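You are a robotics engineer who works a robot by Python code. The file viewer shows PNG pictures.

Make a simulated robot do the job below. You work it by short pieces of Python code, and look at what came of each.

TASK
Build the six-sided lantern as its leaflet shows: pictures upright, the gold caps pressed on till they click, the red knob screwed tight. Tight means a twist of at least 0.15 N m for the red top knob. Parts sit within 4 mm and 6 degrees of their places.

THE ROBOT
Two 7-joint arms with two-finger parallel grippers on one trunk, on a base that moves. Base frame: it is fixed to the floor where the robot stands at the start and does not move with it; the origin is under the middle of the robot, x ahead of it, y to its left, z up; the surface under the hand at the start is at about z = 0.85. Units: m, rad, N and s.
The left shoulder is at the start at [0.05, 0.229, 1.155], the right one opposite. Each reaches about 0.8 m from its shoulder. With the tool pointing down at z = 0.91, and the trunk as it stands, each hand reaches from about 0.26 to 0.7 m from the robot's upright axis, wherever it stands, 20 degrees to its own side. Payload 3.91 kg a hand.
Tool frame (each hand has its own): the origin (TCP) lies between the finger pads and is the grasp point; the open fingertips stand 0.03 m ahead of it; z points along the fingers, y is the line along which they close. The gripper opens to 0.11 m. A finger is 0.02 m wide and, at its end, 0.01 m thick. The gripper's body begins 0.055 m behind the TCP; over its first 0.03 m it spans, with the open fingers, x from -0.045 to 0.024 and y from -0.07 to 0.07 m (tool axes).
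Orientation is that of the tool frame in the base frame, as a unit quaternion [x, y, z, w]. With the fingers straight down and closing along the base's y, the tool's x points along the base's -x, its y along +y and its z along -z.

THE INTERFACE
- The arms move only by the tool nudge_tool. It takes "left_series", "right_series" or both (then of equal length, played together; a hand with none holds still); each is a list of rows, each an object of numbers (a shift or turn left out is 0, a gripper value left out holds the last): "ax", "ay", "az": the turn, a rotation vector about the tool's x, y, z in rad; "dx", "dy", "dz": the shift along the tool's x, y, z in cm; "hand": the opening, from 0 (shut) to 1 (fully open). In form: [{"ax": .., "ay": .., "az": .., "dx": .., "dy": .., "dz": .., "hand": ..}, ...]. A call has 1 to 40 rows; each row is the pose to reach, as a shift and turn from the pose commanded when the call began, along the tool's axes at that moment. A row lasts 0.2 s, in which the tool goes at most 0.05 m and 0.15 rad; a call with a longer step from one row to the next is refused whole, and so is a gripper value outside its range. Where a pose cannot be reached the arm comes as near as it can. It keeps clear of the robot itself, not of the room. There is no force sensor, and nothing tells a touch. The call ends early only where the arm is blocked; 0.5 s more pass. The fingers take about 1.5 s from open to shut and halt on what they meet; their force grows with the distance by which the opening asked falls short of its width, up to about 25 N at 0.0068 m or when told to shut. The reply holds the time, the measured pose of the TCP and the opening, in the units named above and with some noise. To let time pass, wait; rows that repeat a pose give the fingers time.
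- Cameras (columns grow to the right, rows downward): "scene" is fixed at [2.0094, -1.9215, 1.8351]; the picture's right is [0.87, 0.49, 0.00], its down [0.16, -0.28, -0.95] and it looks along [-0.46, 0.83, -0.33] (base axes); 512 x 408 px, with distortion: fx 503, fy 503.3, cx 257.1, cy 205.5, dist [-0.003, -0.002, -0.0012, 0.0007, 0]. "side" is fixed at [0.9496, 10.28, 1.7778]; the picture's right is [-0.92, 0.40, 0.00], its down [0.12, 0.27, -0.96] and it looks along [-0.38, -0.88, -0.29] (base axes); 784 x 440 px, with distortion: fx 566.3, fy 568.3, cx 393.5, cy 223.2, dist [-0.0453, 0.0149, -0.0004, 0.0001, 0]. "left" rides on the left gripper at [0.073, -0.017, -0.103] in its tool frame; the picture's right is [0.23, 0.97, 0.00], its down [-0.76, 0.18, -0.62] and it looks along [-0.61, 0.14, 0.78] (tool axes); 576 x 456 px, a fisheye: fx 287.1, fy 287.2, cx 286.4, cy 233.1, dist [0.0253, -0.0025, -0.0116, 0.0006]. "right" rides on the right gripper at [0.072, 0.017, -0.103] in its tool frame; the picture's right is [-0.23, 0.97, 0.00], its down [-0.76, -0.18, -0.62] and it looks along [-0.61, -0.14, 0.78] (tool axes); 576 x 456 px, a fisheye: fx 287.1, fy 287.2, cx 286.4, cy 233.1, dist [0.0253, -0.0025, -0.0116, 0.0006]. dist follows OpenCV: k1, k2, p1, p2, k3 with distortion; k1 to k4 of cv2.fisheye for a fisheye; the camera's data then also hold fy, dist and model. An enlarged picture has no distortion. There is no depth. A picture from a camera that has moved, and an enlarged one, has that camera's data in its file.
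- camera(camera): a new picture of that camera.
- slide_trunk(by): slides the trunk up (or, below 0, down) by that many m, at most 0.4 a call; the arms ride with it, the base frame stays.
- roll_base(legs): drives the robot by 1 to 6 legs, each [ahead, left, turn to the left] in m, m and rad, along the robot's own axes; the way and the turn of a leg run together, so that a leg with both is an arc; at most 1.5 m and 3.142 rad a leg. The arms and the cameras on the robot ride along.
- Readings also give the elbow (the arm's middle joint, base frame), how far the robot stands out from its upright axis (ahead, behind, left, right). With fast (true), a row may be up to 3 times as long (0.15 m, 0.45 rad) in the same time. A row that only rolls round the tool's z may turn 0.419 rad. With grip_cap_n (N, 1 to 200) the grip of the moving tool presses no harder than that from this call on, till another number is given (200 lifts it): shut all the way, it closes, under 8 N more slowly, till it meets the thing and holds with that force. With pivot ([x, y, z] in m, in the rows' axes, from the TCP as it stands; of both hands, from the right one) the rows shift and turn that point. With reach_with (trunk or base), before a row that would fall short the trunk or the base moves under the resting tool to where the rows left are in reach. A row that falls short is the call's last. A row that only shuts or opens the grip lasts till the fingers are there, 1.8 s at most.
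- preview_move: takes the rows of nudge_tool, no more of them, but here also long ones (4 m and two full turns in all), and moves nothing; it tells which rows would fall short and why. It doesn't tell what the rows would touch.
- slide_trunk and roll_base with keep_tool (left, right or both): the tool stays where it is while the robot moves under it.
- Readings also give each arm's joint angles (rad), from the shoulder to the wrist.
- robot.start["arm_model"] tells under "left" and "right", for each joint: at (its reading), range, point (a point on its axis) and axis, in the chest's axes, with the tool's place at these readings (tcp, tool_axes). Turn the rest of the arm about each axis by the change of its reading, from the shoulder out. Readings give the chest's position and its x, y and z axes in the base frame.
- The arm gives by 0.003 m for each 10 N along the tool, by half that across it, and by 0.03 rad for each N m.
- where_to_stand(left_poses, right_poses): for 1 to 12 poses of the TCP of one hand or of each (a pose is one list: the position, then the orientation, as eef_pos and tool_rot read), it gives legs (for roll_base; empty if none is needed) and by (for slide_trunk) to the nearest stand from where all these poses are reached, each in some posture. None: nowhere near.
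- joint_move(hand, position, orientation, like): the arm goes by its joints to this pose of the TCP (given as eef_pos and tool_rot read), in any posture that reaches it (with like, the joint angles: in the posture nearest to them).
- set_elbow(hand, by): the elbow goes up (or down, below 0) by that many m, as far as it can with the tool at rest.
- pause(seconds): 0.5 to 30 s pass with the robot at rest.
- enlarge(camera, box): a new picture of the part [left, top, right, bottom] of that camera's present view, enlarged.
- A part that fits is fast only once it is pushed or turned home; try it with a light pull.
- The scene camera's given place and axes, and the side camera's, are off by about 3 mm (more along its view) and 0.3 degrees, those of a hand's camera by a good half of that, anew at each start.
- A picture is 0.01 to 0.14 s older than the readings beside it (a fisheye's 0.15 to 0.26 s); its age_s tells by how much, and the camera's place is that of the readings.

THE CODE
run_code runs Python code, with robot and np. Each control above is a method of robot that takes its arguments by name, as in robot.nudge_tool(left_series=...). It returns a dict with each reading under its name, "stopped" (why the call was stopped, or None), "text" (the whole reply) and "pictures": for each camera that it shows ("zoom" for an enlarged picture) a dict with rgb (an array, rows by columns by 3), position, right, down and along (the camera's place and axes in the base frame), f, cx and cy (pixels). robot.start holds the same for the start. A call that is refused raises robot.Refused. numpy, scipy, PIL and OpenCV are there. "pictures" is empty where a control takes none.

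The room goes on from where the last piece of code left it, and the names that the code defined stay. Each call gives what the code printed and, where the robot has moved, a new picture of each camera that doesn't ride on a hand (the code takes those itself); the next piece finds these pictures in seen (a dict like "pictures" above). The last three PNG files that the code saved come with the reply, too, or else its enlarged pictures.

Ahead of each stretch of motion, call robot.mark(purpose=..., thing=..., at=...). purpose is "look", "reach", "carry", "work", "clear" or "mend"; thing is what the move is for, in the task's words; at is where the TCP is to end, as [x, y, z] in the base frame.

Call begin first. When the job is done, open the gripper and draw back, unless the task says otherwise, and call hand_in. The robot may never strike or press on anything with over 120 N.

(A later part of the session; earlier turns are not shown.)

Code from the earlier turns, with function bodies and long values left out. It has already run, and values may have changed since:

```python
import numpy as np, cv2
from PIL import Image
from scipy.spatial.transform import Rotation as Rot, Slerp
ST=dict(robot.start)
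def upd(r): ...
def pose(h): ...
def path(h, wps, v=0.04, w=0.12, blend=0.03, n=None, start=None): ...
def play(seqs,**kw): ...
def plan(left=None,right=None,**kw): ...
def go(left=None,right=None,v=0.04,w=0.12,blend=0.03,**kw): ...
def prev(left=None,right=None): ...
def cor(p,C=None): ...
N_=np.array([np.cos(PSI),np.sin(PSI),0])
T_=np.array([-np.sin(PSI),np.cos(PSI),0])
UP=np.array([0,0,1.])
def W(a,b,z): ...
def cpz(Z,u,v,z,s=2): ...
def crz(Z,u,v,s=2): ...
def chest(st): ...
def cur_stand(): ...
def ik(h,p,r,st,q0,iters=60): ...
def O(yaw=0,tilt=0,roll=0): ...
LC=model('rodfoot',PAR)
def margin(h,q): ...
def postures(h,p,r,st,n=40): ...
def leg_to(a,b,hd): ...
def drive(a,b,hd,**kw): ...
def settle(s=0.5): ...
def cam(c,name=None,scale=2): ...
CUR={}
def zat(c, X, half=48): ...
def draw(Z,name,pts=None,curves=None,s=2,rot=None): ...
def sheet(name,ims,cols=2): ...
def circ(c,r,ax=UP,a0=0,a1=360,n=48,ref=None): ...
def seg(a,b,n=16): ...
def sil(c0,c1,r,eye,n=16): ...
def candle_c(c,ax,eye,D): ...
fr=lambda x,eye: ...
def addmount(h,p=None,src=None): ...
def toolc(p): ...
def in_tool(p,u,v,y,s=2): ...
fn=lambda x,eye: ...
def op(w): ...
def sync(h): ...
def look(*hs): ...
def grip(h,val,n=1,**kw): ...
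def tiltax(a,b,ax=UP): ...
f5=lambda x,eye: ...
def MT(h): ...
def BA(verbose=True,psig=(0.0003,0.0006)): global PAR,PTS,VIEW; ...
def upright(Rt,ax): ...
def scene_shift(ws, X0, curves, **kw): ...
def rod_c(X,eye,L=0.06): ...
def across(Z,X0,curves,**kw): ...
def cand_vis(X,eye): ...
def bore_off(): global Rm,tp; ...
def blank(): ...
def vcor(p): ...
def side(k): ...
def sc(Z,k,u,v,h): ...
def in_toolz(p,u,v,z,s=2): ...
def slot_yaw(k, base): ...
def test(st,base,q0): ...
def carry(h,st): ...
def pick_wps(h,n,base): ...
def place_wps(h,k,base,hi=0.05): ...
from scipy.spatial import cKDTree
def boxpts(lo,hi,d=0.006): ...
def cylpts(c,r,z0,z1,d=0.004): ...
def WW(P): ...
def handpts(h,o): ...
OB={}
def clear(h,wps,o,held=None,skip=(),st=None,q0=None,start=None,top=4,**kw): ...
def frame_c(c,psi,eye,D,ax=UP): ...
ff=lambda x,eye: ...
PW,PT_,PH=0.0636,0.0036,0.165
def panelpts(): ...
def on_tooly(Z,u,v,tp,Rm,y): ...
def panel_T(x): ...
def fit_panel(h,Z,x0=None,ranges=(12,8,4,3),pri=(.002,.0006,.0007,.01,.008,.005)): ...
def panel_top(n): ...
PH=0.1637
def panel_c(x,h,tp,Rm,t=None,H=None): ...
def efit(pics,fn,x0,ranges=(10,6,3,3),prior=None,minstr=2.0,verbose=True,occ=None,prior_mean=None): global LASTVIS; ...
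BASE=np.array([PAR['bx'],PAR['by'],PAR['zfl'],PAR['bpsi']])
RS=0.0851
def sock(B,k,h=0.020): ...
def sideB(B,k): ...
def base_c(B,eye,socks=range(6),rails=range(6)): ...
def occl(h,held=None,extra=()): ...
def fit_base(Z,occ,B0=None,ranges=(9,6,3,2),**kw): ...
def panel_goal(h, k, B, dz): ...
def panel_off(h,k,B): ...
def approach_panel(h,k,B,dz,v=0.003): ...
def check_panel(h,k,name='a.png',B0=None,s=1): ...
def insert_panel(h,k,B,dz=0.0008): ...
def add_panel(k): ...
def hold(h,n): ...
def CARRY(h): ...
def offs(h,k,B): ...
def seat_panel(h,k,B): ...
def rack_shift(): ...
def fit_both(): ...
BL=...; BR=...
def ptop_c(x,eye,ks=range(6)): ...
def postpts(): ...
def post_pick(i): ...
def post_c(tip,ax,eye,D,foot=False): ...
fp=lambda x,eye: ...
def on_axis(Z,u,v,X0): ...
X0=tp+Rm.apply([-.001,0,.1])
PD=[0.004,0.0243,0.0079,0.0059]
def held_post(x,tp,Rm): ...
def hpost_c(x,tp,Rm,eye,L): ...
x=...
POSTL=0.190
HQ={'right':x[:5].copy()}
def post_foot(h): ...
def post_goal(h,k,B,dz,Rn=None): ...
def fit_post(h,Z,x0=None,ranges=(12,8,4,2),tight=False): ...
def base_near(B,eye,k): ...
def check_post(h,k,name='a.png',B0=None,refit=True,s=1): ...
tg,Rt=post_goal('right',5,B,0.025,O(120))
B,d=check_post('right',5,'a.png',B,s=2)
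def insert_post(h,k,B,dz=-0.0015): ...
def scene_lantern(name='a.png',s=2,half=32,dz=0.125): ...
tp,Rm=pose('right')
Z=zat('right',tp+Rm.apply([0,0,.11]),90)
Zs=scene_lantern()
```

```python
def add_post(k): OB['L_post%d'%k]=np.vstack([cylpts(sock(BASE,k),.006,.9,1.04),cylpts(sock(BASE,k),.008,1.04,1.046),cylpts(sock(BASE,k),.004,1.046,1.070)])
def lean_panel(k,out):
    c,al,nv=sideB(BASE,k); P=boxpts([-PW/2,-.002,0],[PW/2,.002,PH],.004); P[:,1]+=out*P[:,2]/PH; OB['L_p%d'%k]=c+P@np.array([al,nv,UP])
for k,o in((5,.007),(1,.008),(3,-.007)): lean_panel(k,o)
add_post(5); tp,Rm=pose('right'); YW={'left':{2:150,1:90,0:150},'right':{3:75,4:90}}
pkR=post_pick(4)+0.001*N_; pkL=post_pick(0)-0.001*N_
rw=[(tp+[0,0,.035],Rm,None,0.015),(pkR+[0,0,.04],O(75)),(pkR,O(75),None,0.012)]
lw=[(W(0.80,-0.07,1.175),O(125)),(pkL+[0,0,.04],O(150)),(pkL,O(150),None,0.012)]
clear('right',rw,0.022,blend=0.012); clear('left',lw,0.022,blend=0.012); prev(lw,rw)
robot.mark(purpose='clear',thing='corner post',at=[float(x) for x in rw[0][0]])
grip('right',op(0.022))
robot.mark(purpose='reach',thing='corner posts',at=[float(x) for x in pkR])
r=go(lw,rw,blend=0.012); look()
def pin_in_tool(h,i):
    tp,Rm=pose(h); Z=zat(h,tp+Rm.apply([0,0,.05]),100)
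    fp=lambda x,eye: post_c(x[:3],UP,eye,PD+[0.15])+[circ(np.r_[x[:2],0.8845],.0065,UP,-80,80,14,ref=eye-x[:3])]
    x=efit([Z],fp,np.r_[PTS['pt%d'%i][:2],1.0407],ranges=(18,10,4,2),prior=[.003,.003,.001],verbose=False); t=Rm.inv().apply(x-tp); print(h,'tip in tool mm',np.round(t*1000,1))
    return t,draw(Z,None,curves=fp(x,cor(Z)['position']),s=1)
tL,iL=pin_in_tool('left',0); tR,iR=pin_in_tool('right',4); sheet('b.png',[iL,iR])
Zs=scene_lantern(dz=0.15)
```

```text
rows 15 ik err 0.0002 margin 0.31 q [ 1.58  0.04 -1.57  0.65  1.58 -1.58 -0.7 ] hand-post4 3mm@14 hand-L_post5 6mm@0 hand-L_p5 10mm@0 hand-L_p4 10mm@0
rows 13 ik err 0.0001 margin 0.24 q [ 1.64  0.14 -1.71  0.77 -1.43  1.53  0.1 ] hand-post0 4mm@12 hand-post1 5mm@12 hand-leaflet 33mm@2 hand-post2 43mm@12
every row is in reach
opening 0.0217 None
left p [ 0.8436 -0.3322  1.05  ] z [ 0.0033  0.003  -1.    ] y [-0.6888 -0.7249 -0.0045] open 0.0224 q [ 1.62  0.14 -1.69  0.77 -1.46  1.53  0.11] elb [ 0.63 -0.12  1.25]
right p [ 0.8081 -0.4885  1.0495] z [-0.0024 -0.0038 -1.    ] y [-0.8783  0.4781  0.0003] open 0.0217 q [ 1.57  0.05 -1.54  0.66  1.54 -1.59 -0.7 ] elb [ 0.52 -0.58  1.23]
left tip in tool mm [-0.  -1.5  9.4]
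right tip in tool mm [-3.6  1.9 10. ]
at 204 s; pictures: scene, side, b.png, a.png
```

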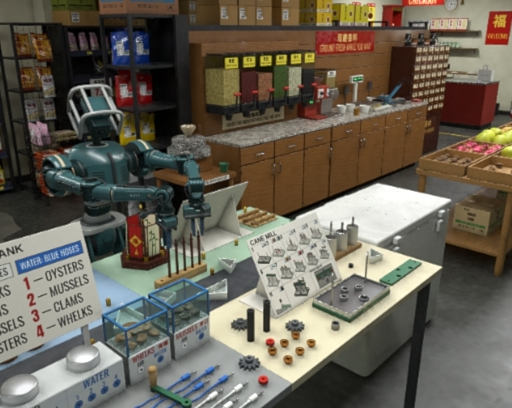

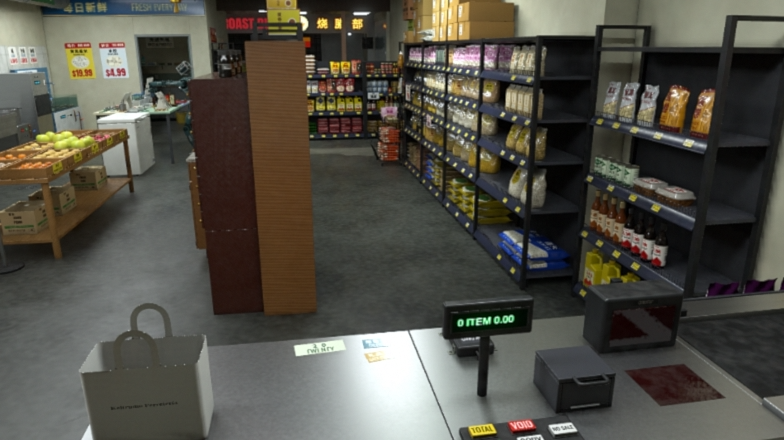

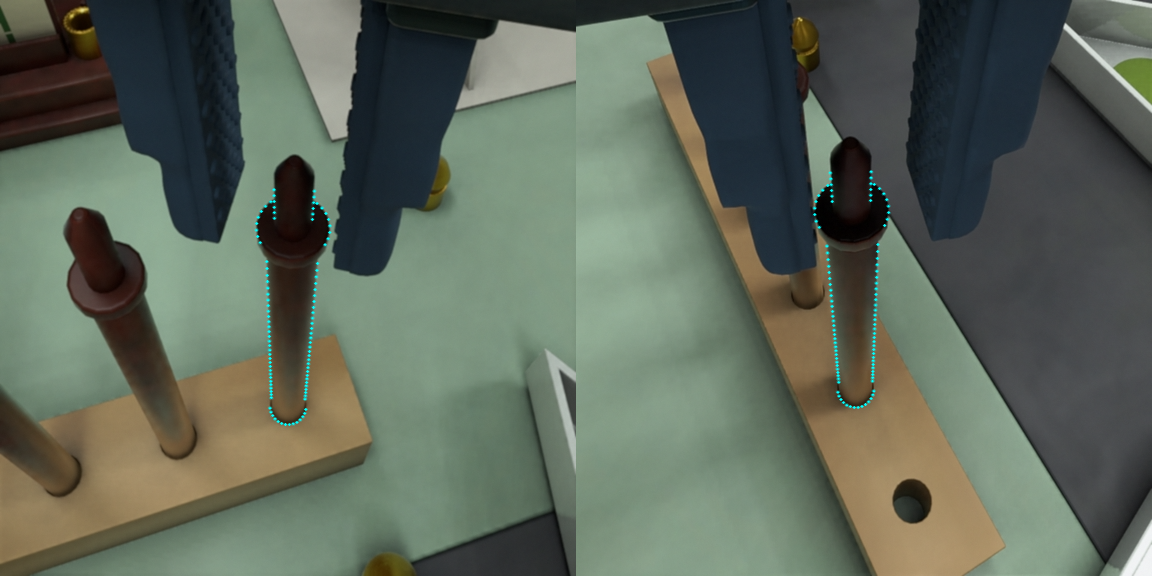

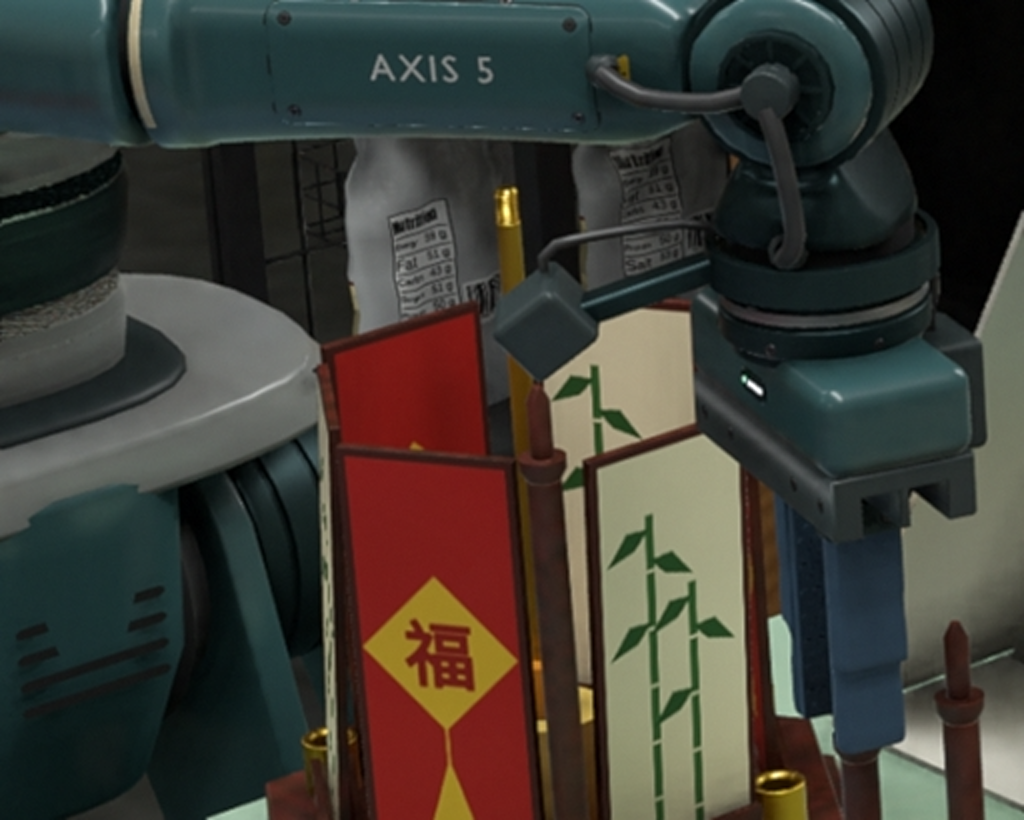

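```python
print('tip',on_axis(Zs,539,382,sock(BASE,5)),sock(BASE,5), 'post3 tip',on_axis(Zs,955,621,PTS['pt3']))
def pair_clear(S,op_=0.02):
    n=max(len(s) for s in S.values()); st=cur_stand(); q={h:np.array(ST[h+'_joint angles']) for h in('left','right')}; best=(9,0)
    for i in range(n):
        G={}
        for h in q:
            p,r=S[h][min(i,len(S[h])-1)][:2] if h in S else pose(h); q[h],e,el,wr=ik(h,p,r,st,q[h],30)
            G[h]=(p+r.apply(handpts(h,op_)),seg(W(*el),W(*wr),15))
        tr=cKDTree(G['left'][0]); ta=cKDTree(G['left'][1])
        d=min(tr.query(G['right'][0])[0].min(),tr.query(G['right'][1])[0].min()-.05,ta.query(G['right'][0])[0].min()-.05,ta.query(G['right'][1])[0].min()-.10)
        best=min(best,(d,i))
    print('hands apart %.0f mm at row %d'%(best[0]*1000,best[1]))
def radial(k): return (sock(BASE,k)-np.r_[BASE[:2],0])*[1,1,0]/RS
def post_hover(h,k,yaw,dz=0.027):
    return post_goal(h,k,BL if h=='left' else BR,dz,O(yaw))
r=upd(robot.nudge_tool(left_series=[{'hand':0}],right_series=[{'hand':0}])); print(r['left_opening'],r['right_opening']); sync('left'); sync('right')
del OB['post0'],OB['post4']; POSTL=0.191
HQ['left']=np.array([tL[0],0,.0092,0,0]); HQ['right']=np.array([tR[0],0,.0095,0,0])
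tl,Rl=post_hover('left',2,150); tr,Rr=post_hover('right',4,90)
lw=[(pose('left')[0]+[0,0,.05],O(150),None,0.012),(W(0.76,-0.104,1.165),O(150)),(W(0.62,-0.092,1.15),O(150)),(tl+0.03*radial(2)+[0,0,.02],Rl,None,0.03),(tl,Rl,None,0.012)]
rw=[(pose('right')[0]+[0,0,.05],O(75),None,0.012),(W(0.72,-0.345,1.135),O(85)),(tr+0.035*radial(4)+[0,0,.02],Rr),(tr,Rr,None,0.012)]
clear('left',lw,0.007,postpts(),blend=0.01,skip=('table','block'),top=6); clear('right',rw,0.007,postpts(),blend=0.01,skip=('table','block'),top=6)
S=plan(lw,rw,blend=0.01); pair_clear(S,0.007); r=prev(lw+[lw[-1]]*0,rw+[rw[-1]])
```

```text
tip [ 0.6186 -0.4112  1.0721] [ 0.6182 -0.4116  0.8983] post3 tip [ 0.8175 -0.4482  1.041 ]
0.0069 0.0069
rows 21 ik err 0.0002 margin 0.15 q [ 1.88  0.42 -1.59  2.29 -1.29  1.47  1.33] held-L_p2 5mm@20 held-base 7mm@20 held-L_p1 7mm@20 hand-post1 10mm@0 held-post1 25mm@2 held-leaflet 26mm@12
rows 17 ik err 0.0002 margin 0.25 q [ 1.65  0.58 -1.43  2.13  1.72 -1.69 -0.02] held-L_p4 7mm@16 held-base 7mm@16 held-L_p3 9mm@16 hand-post3 23mm@0 held-post3 28mm@2 hand-L_p4 34mm@16
hands apart 36 mm at row 20
every row is in reach
at 205 s; pictures: scene, side
```

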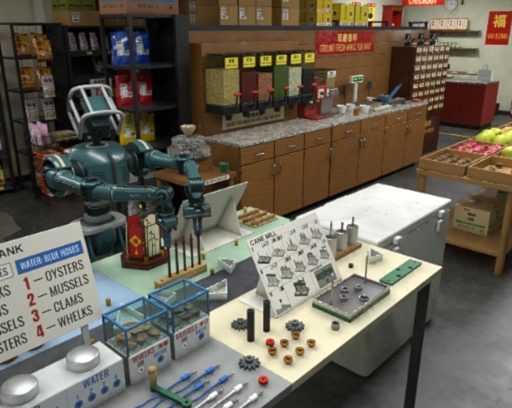

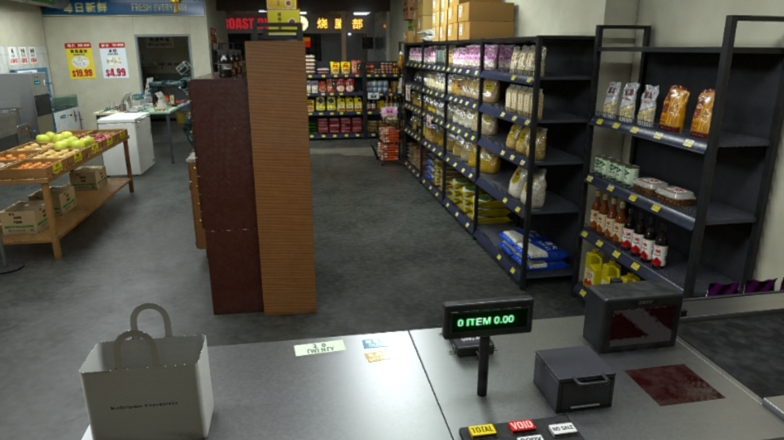

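```python
POSTL=0.192
robot.mark(purpose='carry',thing='corner posts',at=[float(x) for x in tl-[0,0,.027]])
r=play(S); look()
def post_measure(h,k,B0):
    tp,Rm=pose(h); Z=zat(h,tp+Rm.apply([0,0,.11]),90); fit_post(h,Z,HQ[h]); B,d=check_post(h,k,'c.png',B0,refit=False); return B,d,np.array(Image.open('c.png'))
Bl,dl_,il=post_measure('left',2,BL); Br,dr_,ir=post_measure('right',4,BR); sheet('c.png',[il,ir])
```

```text
left p [ 0.4954 -0.2935  1.1053] z [-0.0045 -0.0004 -1.    ] y [-0.6953 -0.7187  0.0034] open 0.0069 q [ 1.91  0.43 -1.61  2.28 -1.27  1.44  1.31] elb [ 0.62 -0.02  1.33]
right p [ 0.5372 -0.4396  1.1052] z [ 0.0075  0.0034 -1.    ] y [-0.9704  0.2414 -0.0065] open 0.0069 q [ 1.69  0.59 -1.47  2.14  1.74 -1.65 -0.01] elb [ 0.44 -0.72  1.26]
efit [ 0.0005 -0.      0.0092  0.0062  0.0271] n 88 med 0.99 in 0.51
efit [ 0.5556 -0.3522  0.8783 -0.2371] n 6 med 0.08 in 1.00
base shift [-1.   0.8  0.  -0. ] foot off mm [ 4.1 -2.9 25.2] tilt [-20.4  15.7]
efit [-0.003   0.0001  0.0095 -0.0051  0.0131] n 87 med 0.17 in 0.83
efit [ 0.5585 -0.352   0.8782 -0.2369] n 116 med 0.52 in 0.85
base shift [ 1.9  0.9 -0.   0.2] foot off mm [-1.1 -3.3 25.2] tilt [3.3 7.9]
at 210 s; pictures: scene, side, c.png
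```

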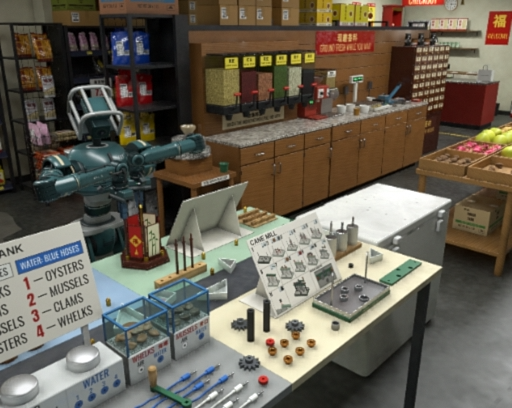

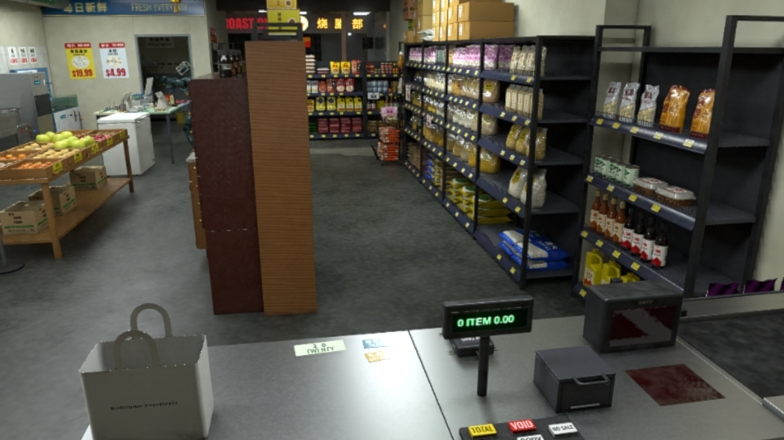

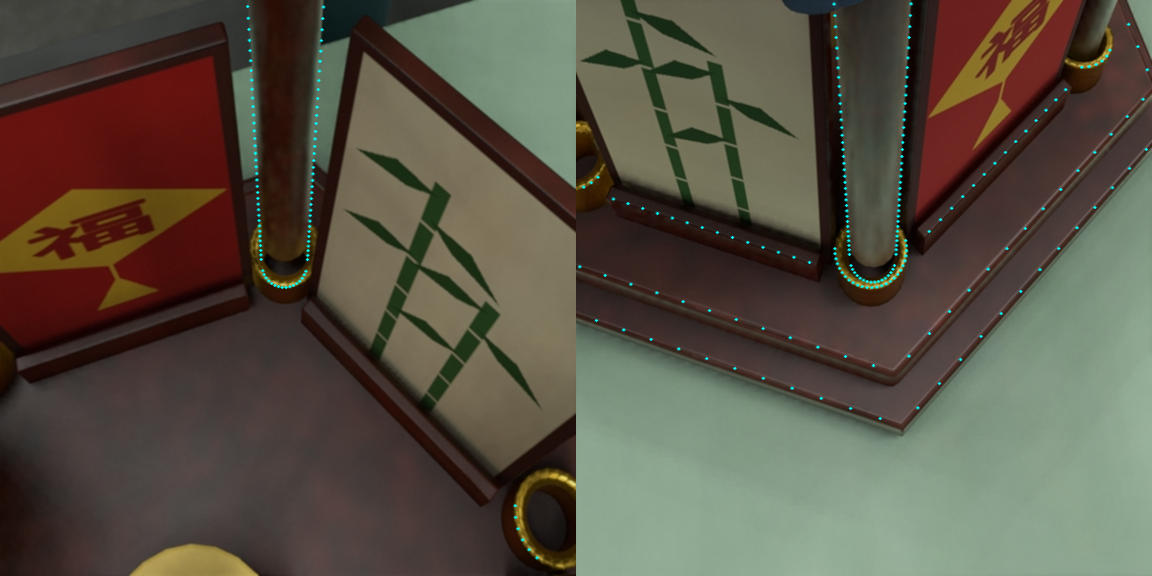

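```python
import inspect
def base_near(B,eye,k):
    e=eye-sock(B,k); L=[circ(sock(B,k),0.0094,UP,-105,105,40,ref=e)]+base_c(B,eye,socks=[(k+1)%6,(k-1)%6],rails=[])
    for j in(k,(k-1)%6):
        c,al,nv=sideB(B,j); s=np.sign((eye-c)@nv); c=c+[0,0,.018]+s*nv*.0073; L.append(seg(c-al*.028,c+al*.028,14))
        c=c-[0,0,.018]; L.append(seg(c-al*.028,c+al*.028,14))
    return L
def occ_light(h):
    tp,Rm=pose(h); P=tp+Rm.apply(handpts(h,ST[h+'_opening'])); P=P[np.linalg.norm(P-CUR[h]['position'],axis=1)>0.05]
    return np.vstack([P]+[OB[k][OB[k][:,2]>0.935] for k in OB if k=='candle' or k.startswith('L_')])
def post_measure(h,k,B0,x0=None,rp=(5,3,2),s=2):
    tp,Rm=pose(h); Z=zat(h,sock(BASE,k)+[0,0,.02],48); x0=HQ[h] if x0 is None else x0
    x=efit([Z],lambda x,eye: hpost_c(x,tp,Rm,eye,POSTL),x0,ranges=rp,prior=[.0005,.0002,.0001,.005,.005]); HQ[h]=x
    B=efit([Z],lambda B,eye: base_near(B,eye,k),B0,ranges=(14,9,5,3,2),prior=[.003,.003,.0001,.002],occ=occ_light(h))
    f,ax=post_foot(h); d=f-sock(B,k,0); print(h,'base shift',np.round((B-BASE)*1000,1),'foot off mm',np.round(d*1000,1),'tilt',np.round(ax[:2]*1000,1))
    im=draw(Z,None,curves=[np.vstack(base_near(B,cor(Z)['position'],k))[LASTVIS[0]]]+hpost_c(x,tp,Rm,cor(Z)['position'],POSTL),s=s)
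    return B,d,im
Bl,dl_,il=post_measure('left',2,BL,[tL[0],0,.0092,0,0]); Br,dr_,ir=post_measure('right',4,BR,[tR[0],0,.0095,0,0]); Image.fromarray(il).save('a.png'); Image.fromarray(ir).save('b.png')
```

```text
efit [ 0.0002  0.0001  0.0092  0.0004 -0.0032] n 80 med 0.43 in 0.80
efit [ 0.5556 -0.3523  0.8783 -0.237 ] n 72 med 0.51 in 0.82
left base shift [-1.   0.6  0.   0.1] foot off mm [-1.2  0.6 25.2] tilt [ 5.6 -1.2]
efit [-0.0032  0.0001  0.0095 -0.0006 -0.0031] n 80 med 0.37 in 0.80
efit [ 0.5583 -0.3523  0.8783 -0.2358] n 133 med 0.82 in 0.60
right base shift [ 1.8  0.7 -0.   1.3] foot off mm [ 0.6 -0.  25.2] tilt [-4.9 -6.8]
at 210 s; pictures: a.png, b.png
```

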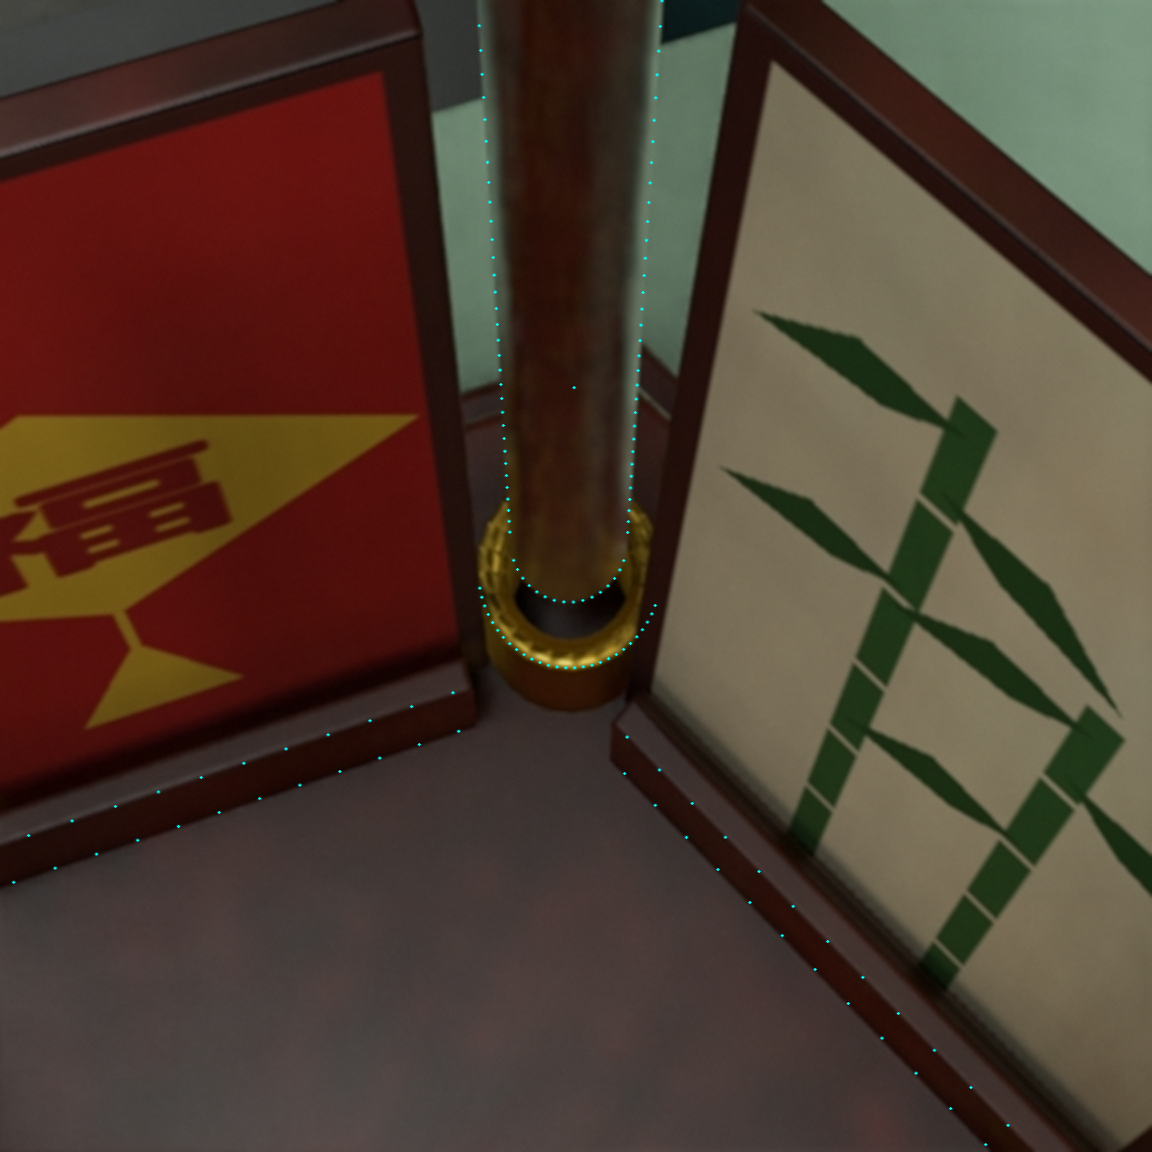

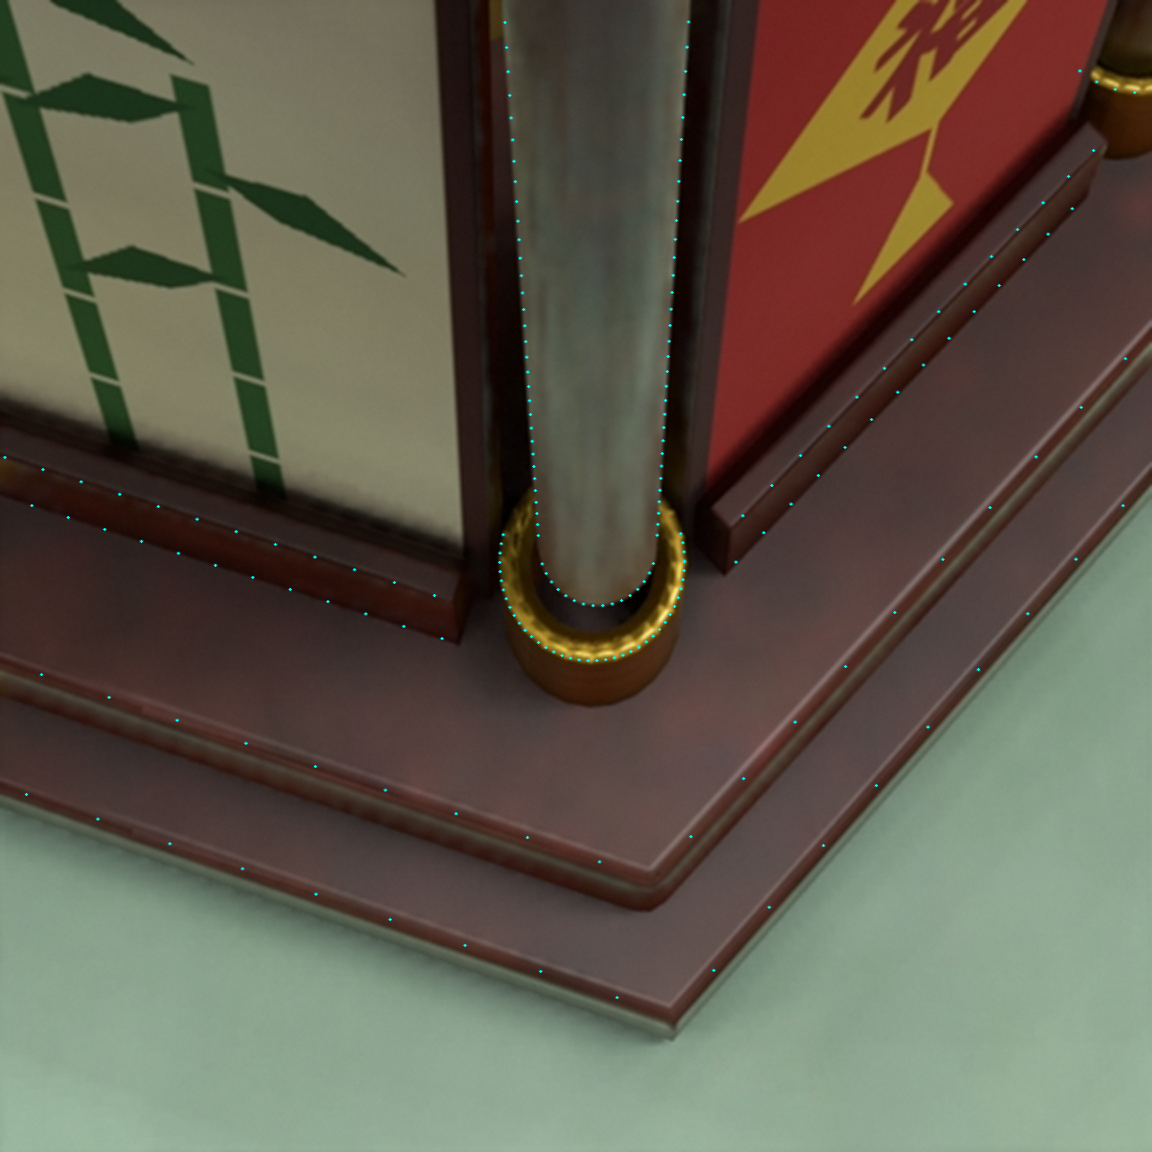

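```python
def insert_posts(J,dz=-0.001):
    Wp={};G={}
    for h,(k,B) in J.items():
        t1,Rt=post_goal(h,k,B,0.022); t2,_=post_goal(h,k,B,dz); Wp[h]=[(t1,Rt,None,0.002),(t2,Rt)]; G[h]=(t2,Rt)
    r=go(**Wp,v=0.005,blend=0.001); look(); ims=[]
    for h in J:
        tp,Rm=pose(h); print(h,'err mm',np.round((tp-G[h][0])*1000,1),'rot',np.round((G[h][1].inv()*Rm).as_rotvec()*1000,1),'z read',ST[h+'_eef_pos'][2],r[h+'_eef_pos'][2])
        Z=zat(h,tp+Rm.apply([0,0,.11]),90); ims.append(draw(Z,None,curves=hpost_c(HQ[h],tp,Rm,cor(Z)['position'],POSTL)+[circ(held_post(HQ[h],tp,Rm)[0]-[0,0,PD[1]],PD[2],UP,-60,60,10,ref=cor(Z)['position']-tp)],s=1))
    sheet('b.png',ims); return r
r=insert_posts({'left':(2,Bl),'right':(4,Br)})
```

```text
left p [ 0.4938 -0.2935  1.0786] z [ 0.0093 -0.0037 -1.    ] y [-0.6934 -0.7206 -0.0037] open 0.0069 q [ 1.86  0.42 -1.67  2.31 -1.37  1.41  1.34] elb [ 0.62 -0.03  1.31]
right p [ 0.5357 -0.4364  1.0808] z [-0.0016 -0.0012 -1.    ] y [-0.97    0.2429  0.0012] open 0.0069 q [ 1.65  0.58 -1.51  2.14  1.68 -1.62 -0.  ] elb [ 0.44 -0.72  1.25]
left err mm [-0.6 -0.8  1.4] rot [2.5 6.7 1.1] z read 1.0798444811842862 1.0786
right err mm [-0.2  1.5  1.5] rot [ 0.2 -1.1  0.8] z read 1.0802656748142516 1.0808
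at 213 s; pictures: scene, side, b.png
```

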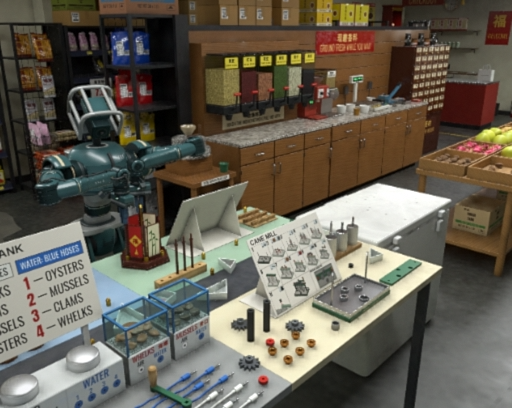

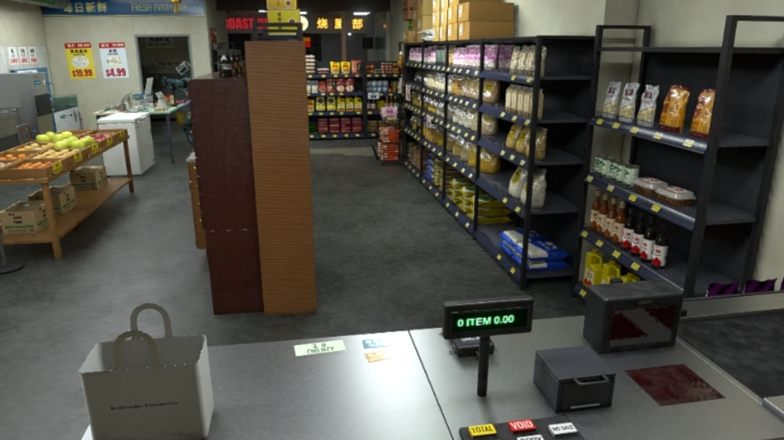

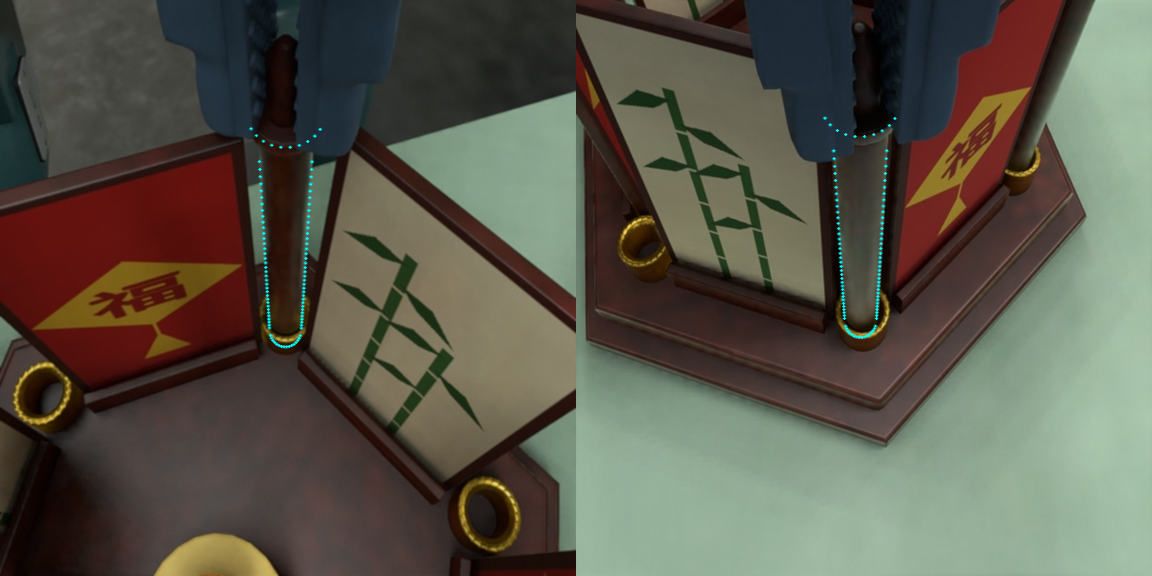

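```python
PH=0.165; ZFL=0.8788
def ptops(B,lean=None):
    out={}
    for k in range(6):
        c,al,nv=sideB(B,k); o=0 if lean is None else lean[k]
        for s,w in(('a',-1),('b',1)): out['%d%s'%(k,s)]=c+al*w*PW/2+nv*o+[0,0,PH+0.0005]
    return out
Zw=zat('left',LC+[0,0,.12]-0.05*N_,170); draw(Zw,'a.png',ptops(Bl))
Zw2=zat('right',LC+[0,0,.15]-0.06*T_,170); draw(Zw2,'b.png',ptops(Br))
```

```text
at 213 s; pictures: a.png, b.png
```

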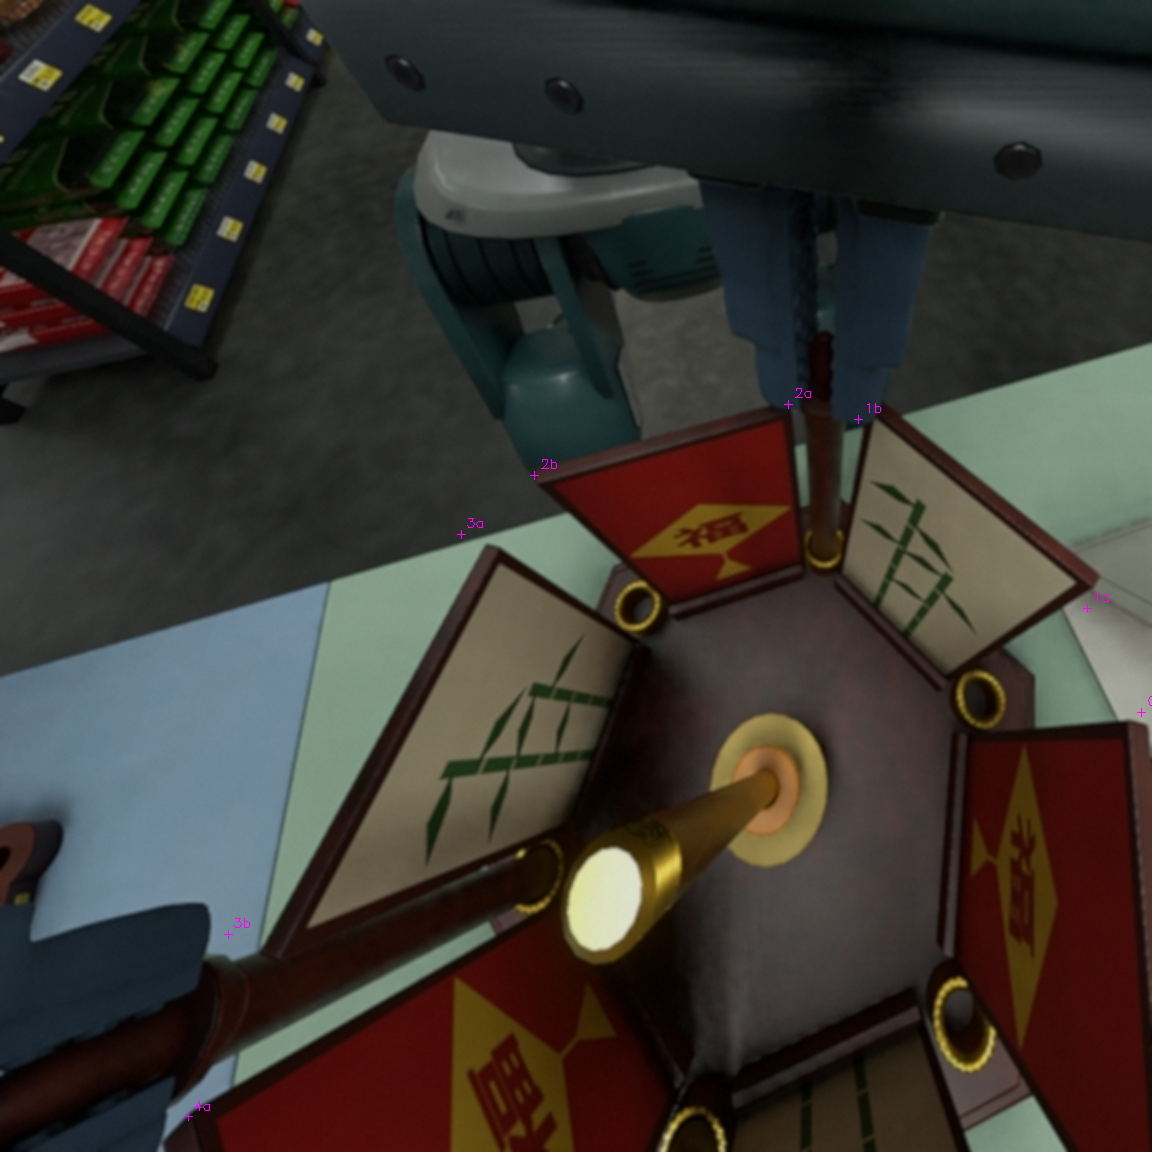

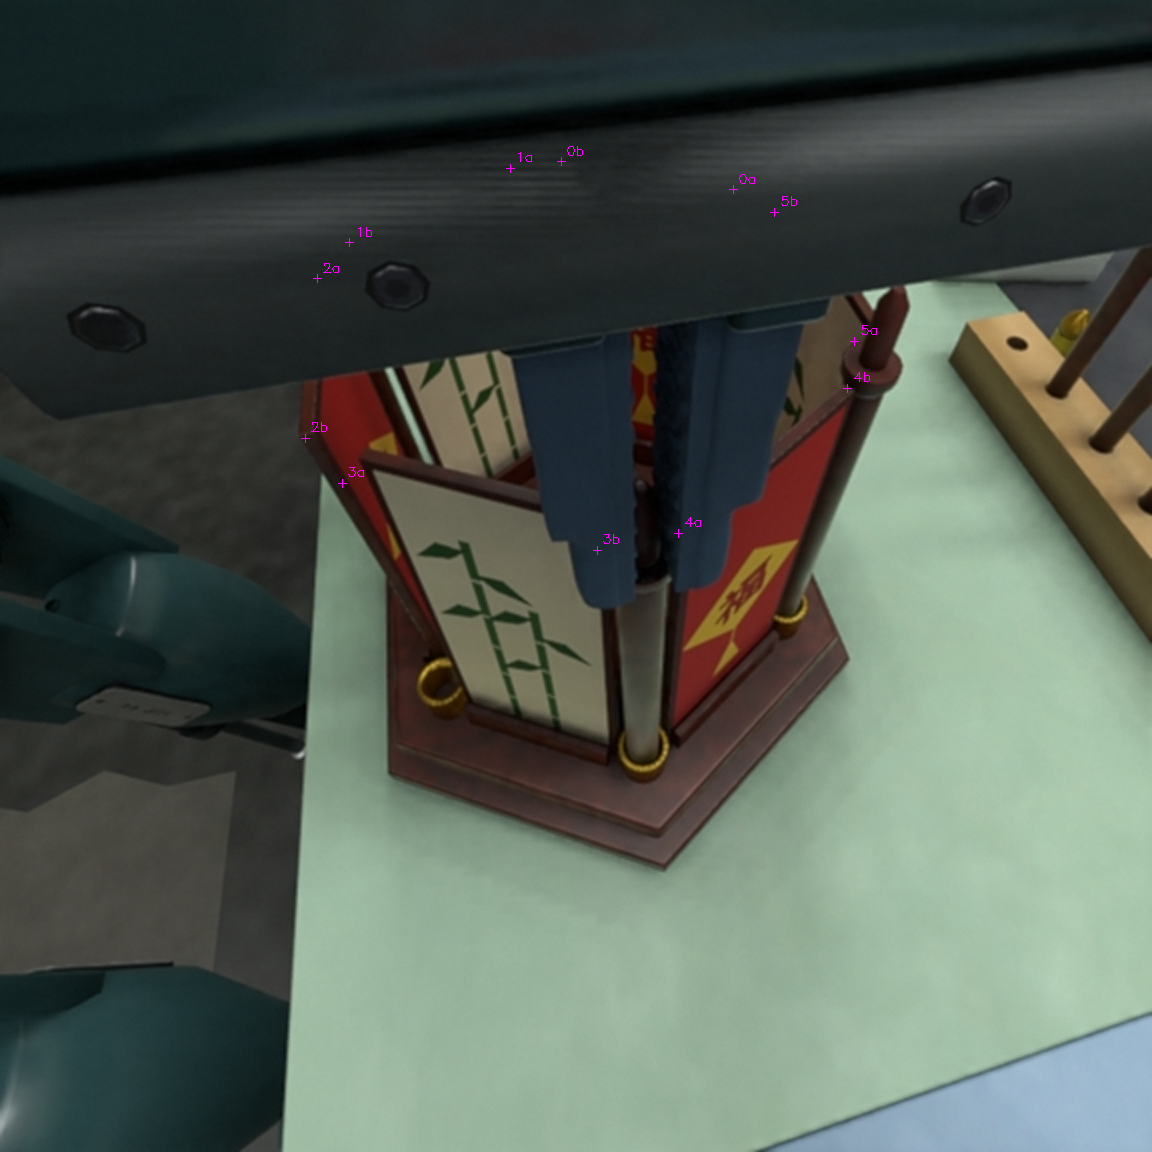

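```python
for k,pts in {1:((880,403),(1095,583)),3:((491,548),(268,950)),2:((537,479),(786,407)),0:((1136,723),)}.items():
    c,al,nv=sideB(Bl,k); print(k,[np.round([(X-c)@al*1000,(X-c)@nv*1000],1).tolist() for X in [cpz(Zw,u,v,ZFL+PH) for u,v in pts]])
c,al,nv=sideB(Br,3); X=cpz(Zw2,366,454,ZFL+PH)-c; print('3 by right',X@al,X@nv)
add_post(2); add_post(4)
pkR=post_pick(3)+0.002*N_+0.001*T_; pkL=post_pick(1)-0.001*N_
tl,Rl=pose('left'); tr,Rr=pose('right')
lw=[(tl+[0,0,.035],Rl,None,0.015),(W(0.64,-0.11,1.17),O(130)),(W(0.76,-0.075,1.175),O(100))]
rw=[(tr+[0,0,.035],Rr,None,0.015),(pkR+[0,0,.045],O(75)),(pkR,O(75),None,0.012)]
clear('right',rw,0.022,blend=0.012); clear('left',lw,0.022,blend=0.012); S=plan(lw,rw,blend=0.012); pair_clear(S,0.022)
```

```text
1 [[30.5, 7.2], [-30.8, 5.6]]
3 [[-30.6, -8.5], [31.8, -7.8]]
2 [[31.2, -1.3], [-31.0, -0.7]]
0 [[29.8, -1.2]]
3 by right -0.03067182492374672 -0.009134030096822102
rows 16 ik err 0.0001 margin 0.26 q [ 1.59 -0.12 -1.58  0.45  1.59 -1.58 -0.74] hand-post3 3mm@15 hand-L_post4 6mm@0 hand-L_p4 10mm@0 hand-L_p3 10mm@0
rows 12 ik err 0.0001 margin 0.20 q [ 1.84  0.59 -1.52  1.6  -1.34  1.76 -0.35] hand-L_post2 6mm@0 hand-L_p1 10mm@0 hand-L_p2 10mm@0 hand-leaflet 31mm@9
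hands apart 33 mm at row 1
at 213 s; pictures: none, as the robot has not moved
```

```python
def both(val_l=None,val_r=None):
    a={}
    if val_l is not None: a['left_series']=[{'hand':float(val_l)}]
    if val_r is not None: a['right_series']=[{'hand':float(val_r)}]
    r=upd(robot.nudge_tool(**a)); print('openings',r['left_opening'],r['right_opening'],r['stopped']); return r
robot.mark(purpose='clear',thing='corner posts',at=[float(x) for x in lw[0][0]])
both(op(0.022),op(0.022))
robot.mark(purpose='reach',thing='corner post',at=[float(x) for x in pkR])
r=play(S); look(); tR,iR=pin_in_tool('right',3); Image.fromarray(iR).save('b.png'); Zs=scene_lantern(dz=0.15,s=1)
```

```text
openings 0.0214 0.0218 None
left p [ 0.7233 -0.2524  1.1746] z [-0.0027  0.0029 -1.    ] y [-0.9981  0.0608  0.0029] open 0.0214 q [ 1.83  0.58 -1.52  1.59 -1.35  1.76 -0.35] elb [0.62 0.02 1.3 ]
right p [ 0.8199 -0.4459  1.0509] z [-0.0041 -0.0048 -1.    ] y [-0.8796  0.4757  0.0014] open 0.0218 q [ 1.57 -0.14 -1.55  0.42  1.55 -1.59 -0.76] elb [ 0.53 -0.52  1.24]
right tip in tool mm [1.9 2.1 9.2]
at 218 s; pictures: scene, side, b.png, a.png
```

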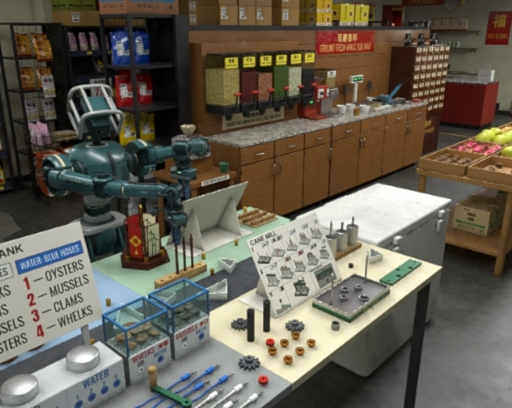

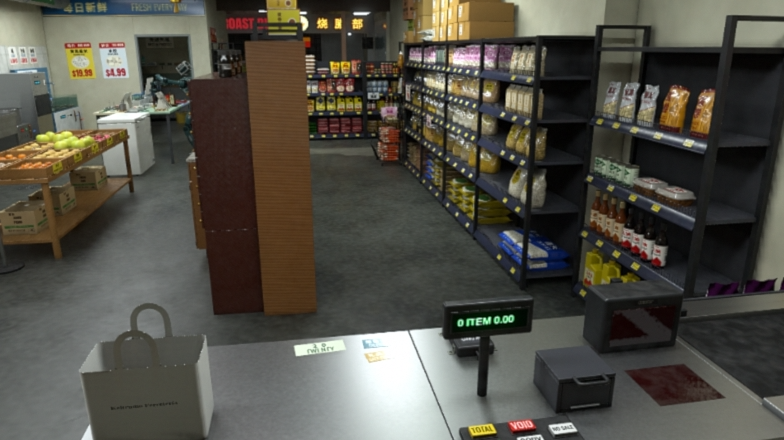

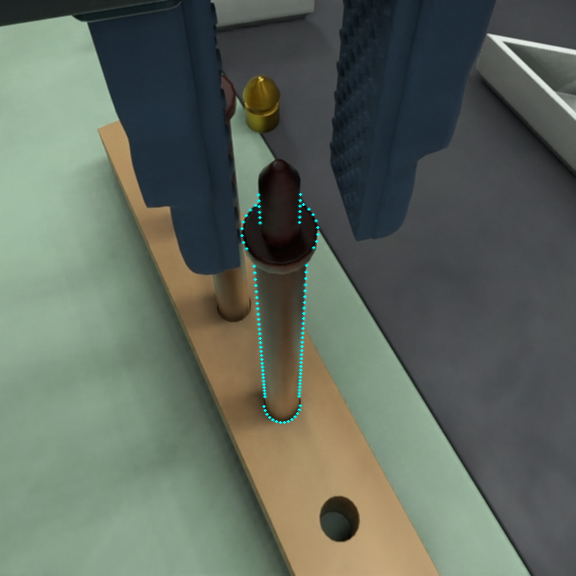

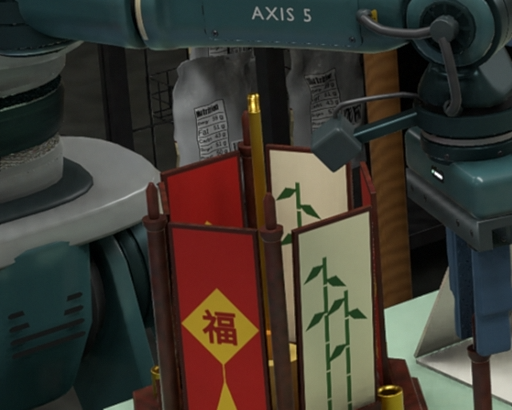

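```python
both(None,0); sync('right'); del OB['post3']; HQ['right']=np.array([tR[0],0,.0095,0,-.002])
tr,Rr=post_hover('right',3,75)
rw=[(pose('right')[0]+[0,0,.05],O(75),None,0.012),(W(0.74,-0.33,1.135),O(75)),(W(0.61,-0.34,1.135),O(75)),(tr+0.03*radial(3)+[0,0,.02],Rr,None,0.03),(tr,Rr,None,0.012)]
lw=[(pkL+[0,0,.05],O(90)),(pkL,O(90),None,0.012)]
clear('right',rw,0.007,postpts(),blend=0.012,skip=('table','block'),top=6); clear('left',lw,0.022,blend=0.012)
S={'right':path('right',rw,blend=0.012),'left':hold('left',8)+path('left',lw,blend=0.012)}; pair_clear(S,0.022)
robot.mark(purpose='carry',thing='corner post',at=[float(x) for x in tr-[0,0,.027]])
r=play(S); look(); tL,iL=pin_in_tool('left',1); Br,dr_,ir=post_measure('right',3,BR,s=1); sheet('a.png',[iL,ir])
```

```text
openings 0.0214 0.007 None
rows 21 ik err 0.0002 margin 0.17 q [ 1.7   0.39 -1.45  2.26  1.78 -1.63  0.57] held-L_p2 4mm@20 held-L_p3 5mm@20 held-base 7mm@20 hand-post2 19mm@0 held-post2 25mm@2 held-L_post4 26mm@13
rows 11 ik err 0.0002 margin 0.25 q [ 1.6   0.02 -1.62  0.65 -1.52  1.56 -0.94] hand-post1 3mm@8 hand-post2 24mm@10 hand-leaflet 33mm@0
hands apart 59 mm at row 4
right p [ 0.4765 -0.3761  1.1062] z [ 0.0024  0.0038 -1.    ] y [-0.8796  0.4757 -0.0003] open 0.007 q [ 1.75  0.4  -1.48  2.27  1.79 -1.58  0.56] elb [ 0.48 -0.68  1.29]
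left p [ 0.8351 -0.3698  1.0507] z [ 0.0012 -0.0016 -1.    ] y [-0.9721  0.2344 -0.0016] open 0.0214 q [ 1.6   0.03 -1.61  0.66 -1.52  1.56 -0.93] elb [ 0.63 -0.15  1.24]
left tip in tool mm [-1.2 -1.6 10.4]
efit [ 0.0022  0.0002  0.0095 -0.0003 -0.0061] n 84 med 0.37 in 0.95
efit [ 0.5573 -0.3526  0.8783 -0.2352] n 134 med 0.87 in 0.55
right base shift [ 0.7  0.3 -0.   1.9] foot off mm [-0.1 -0.7 25.1] tilt [-3.1 -9. ]
at 224 s; pictures: scene, side, a.png
```

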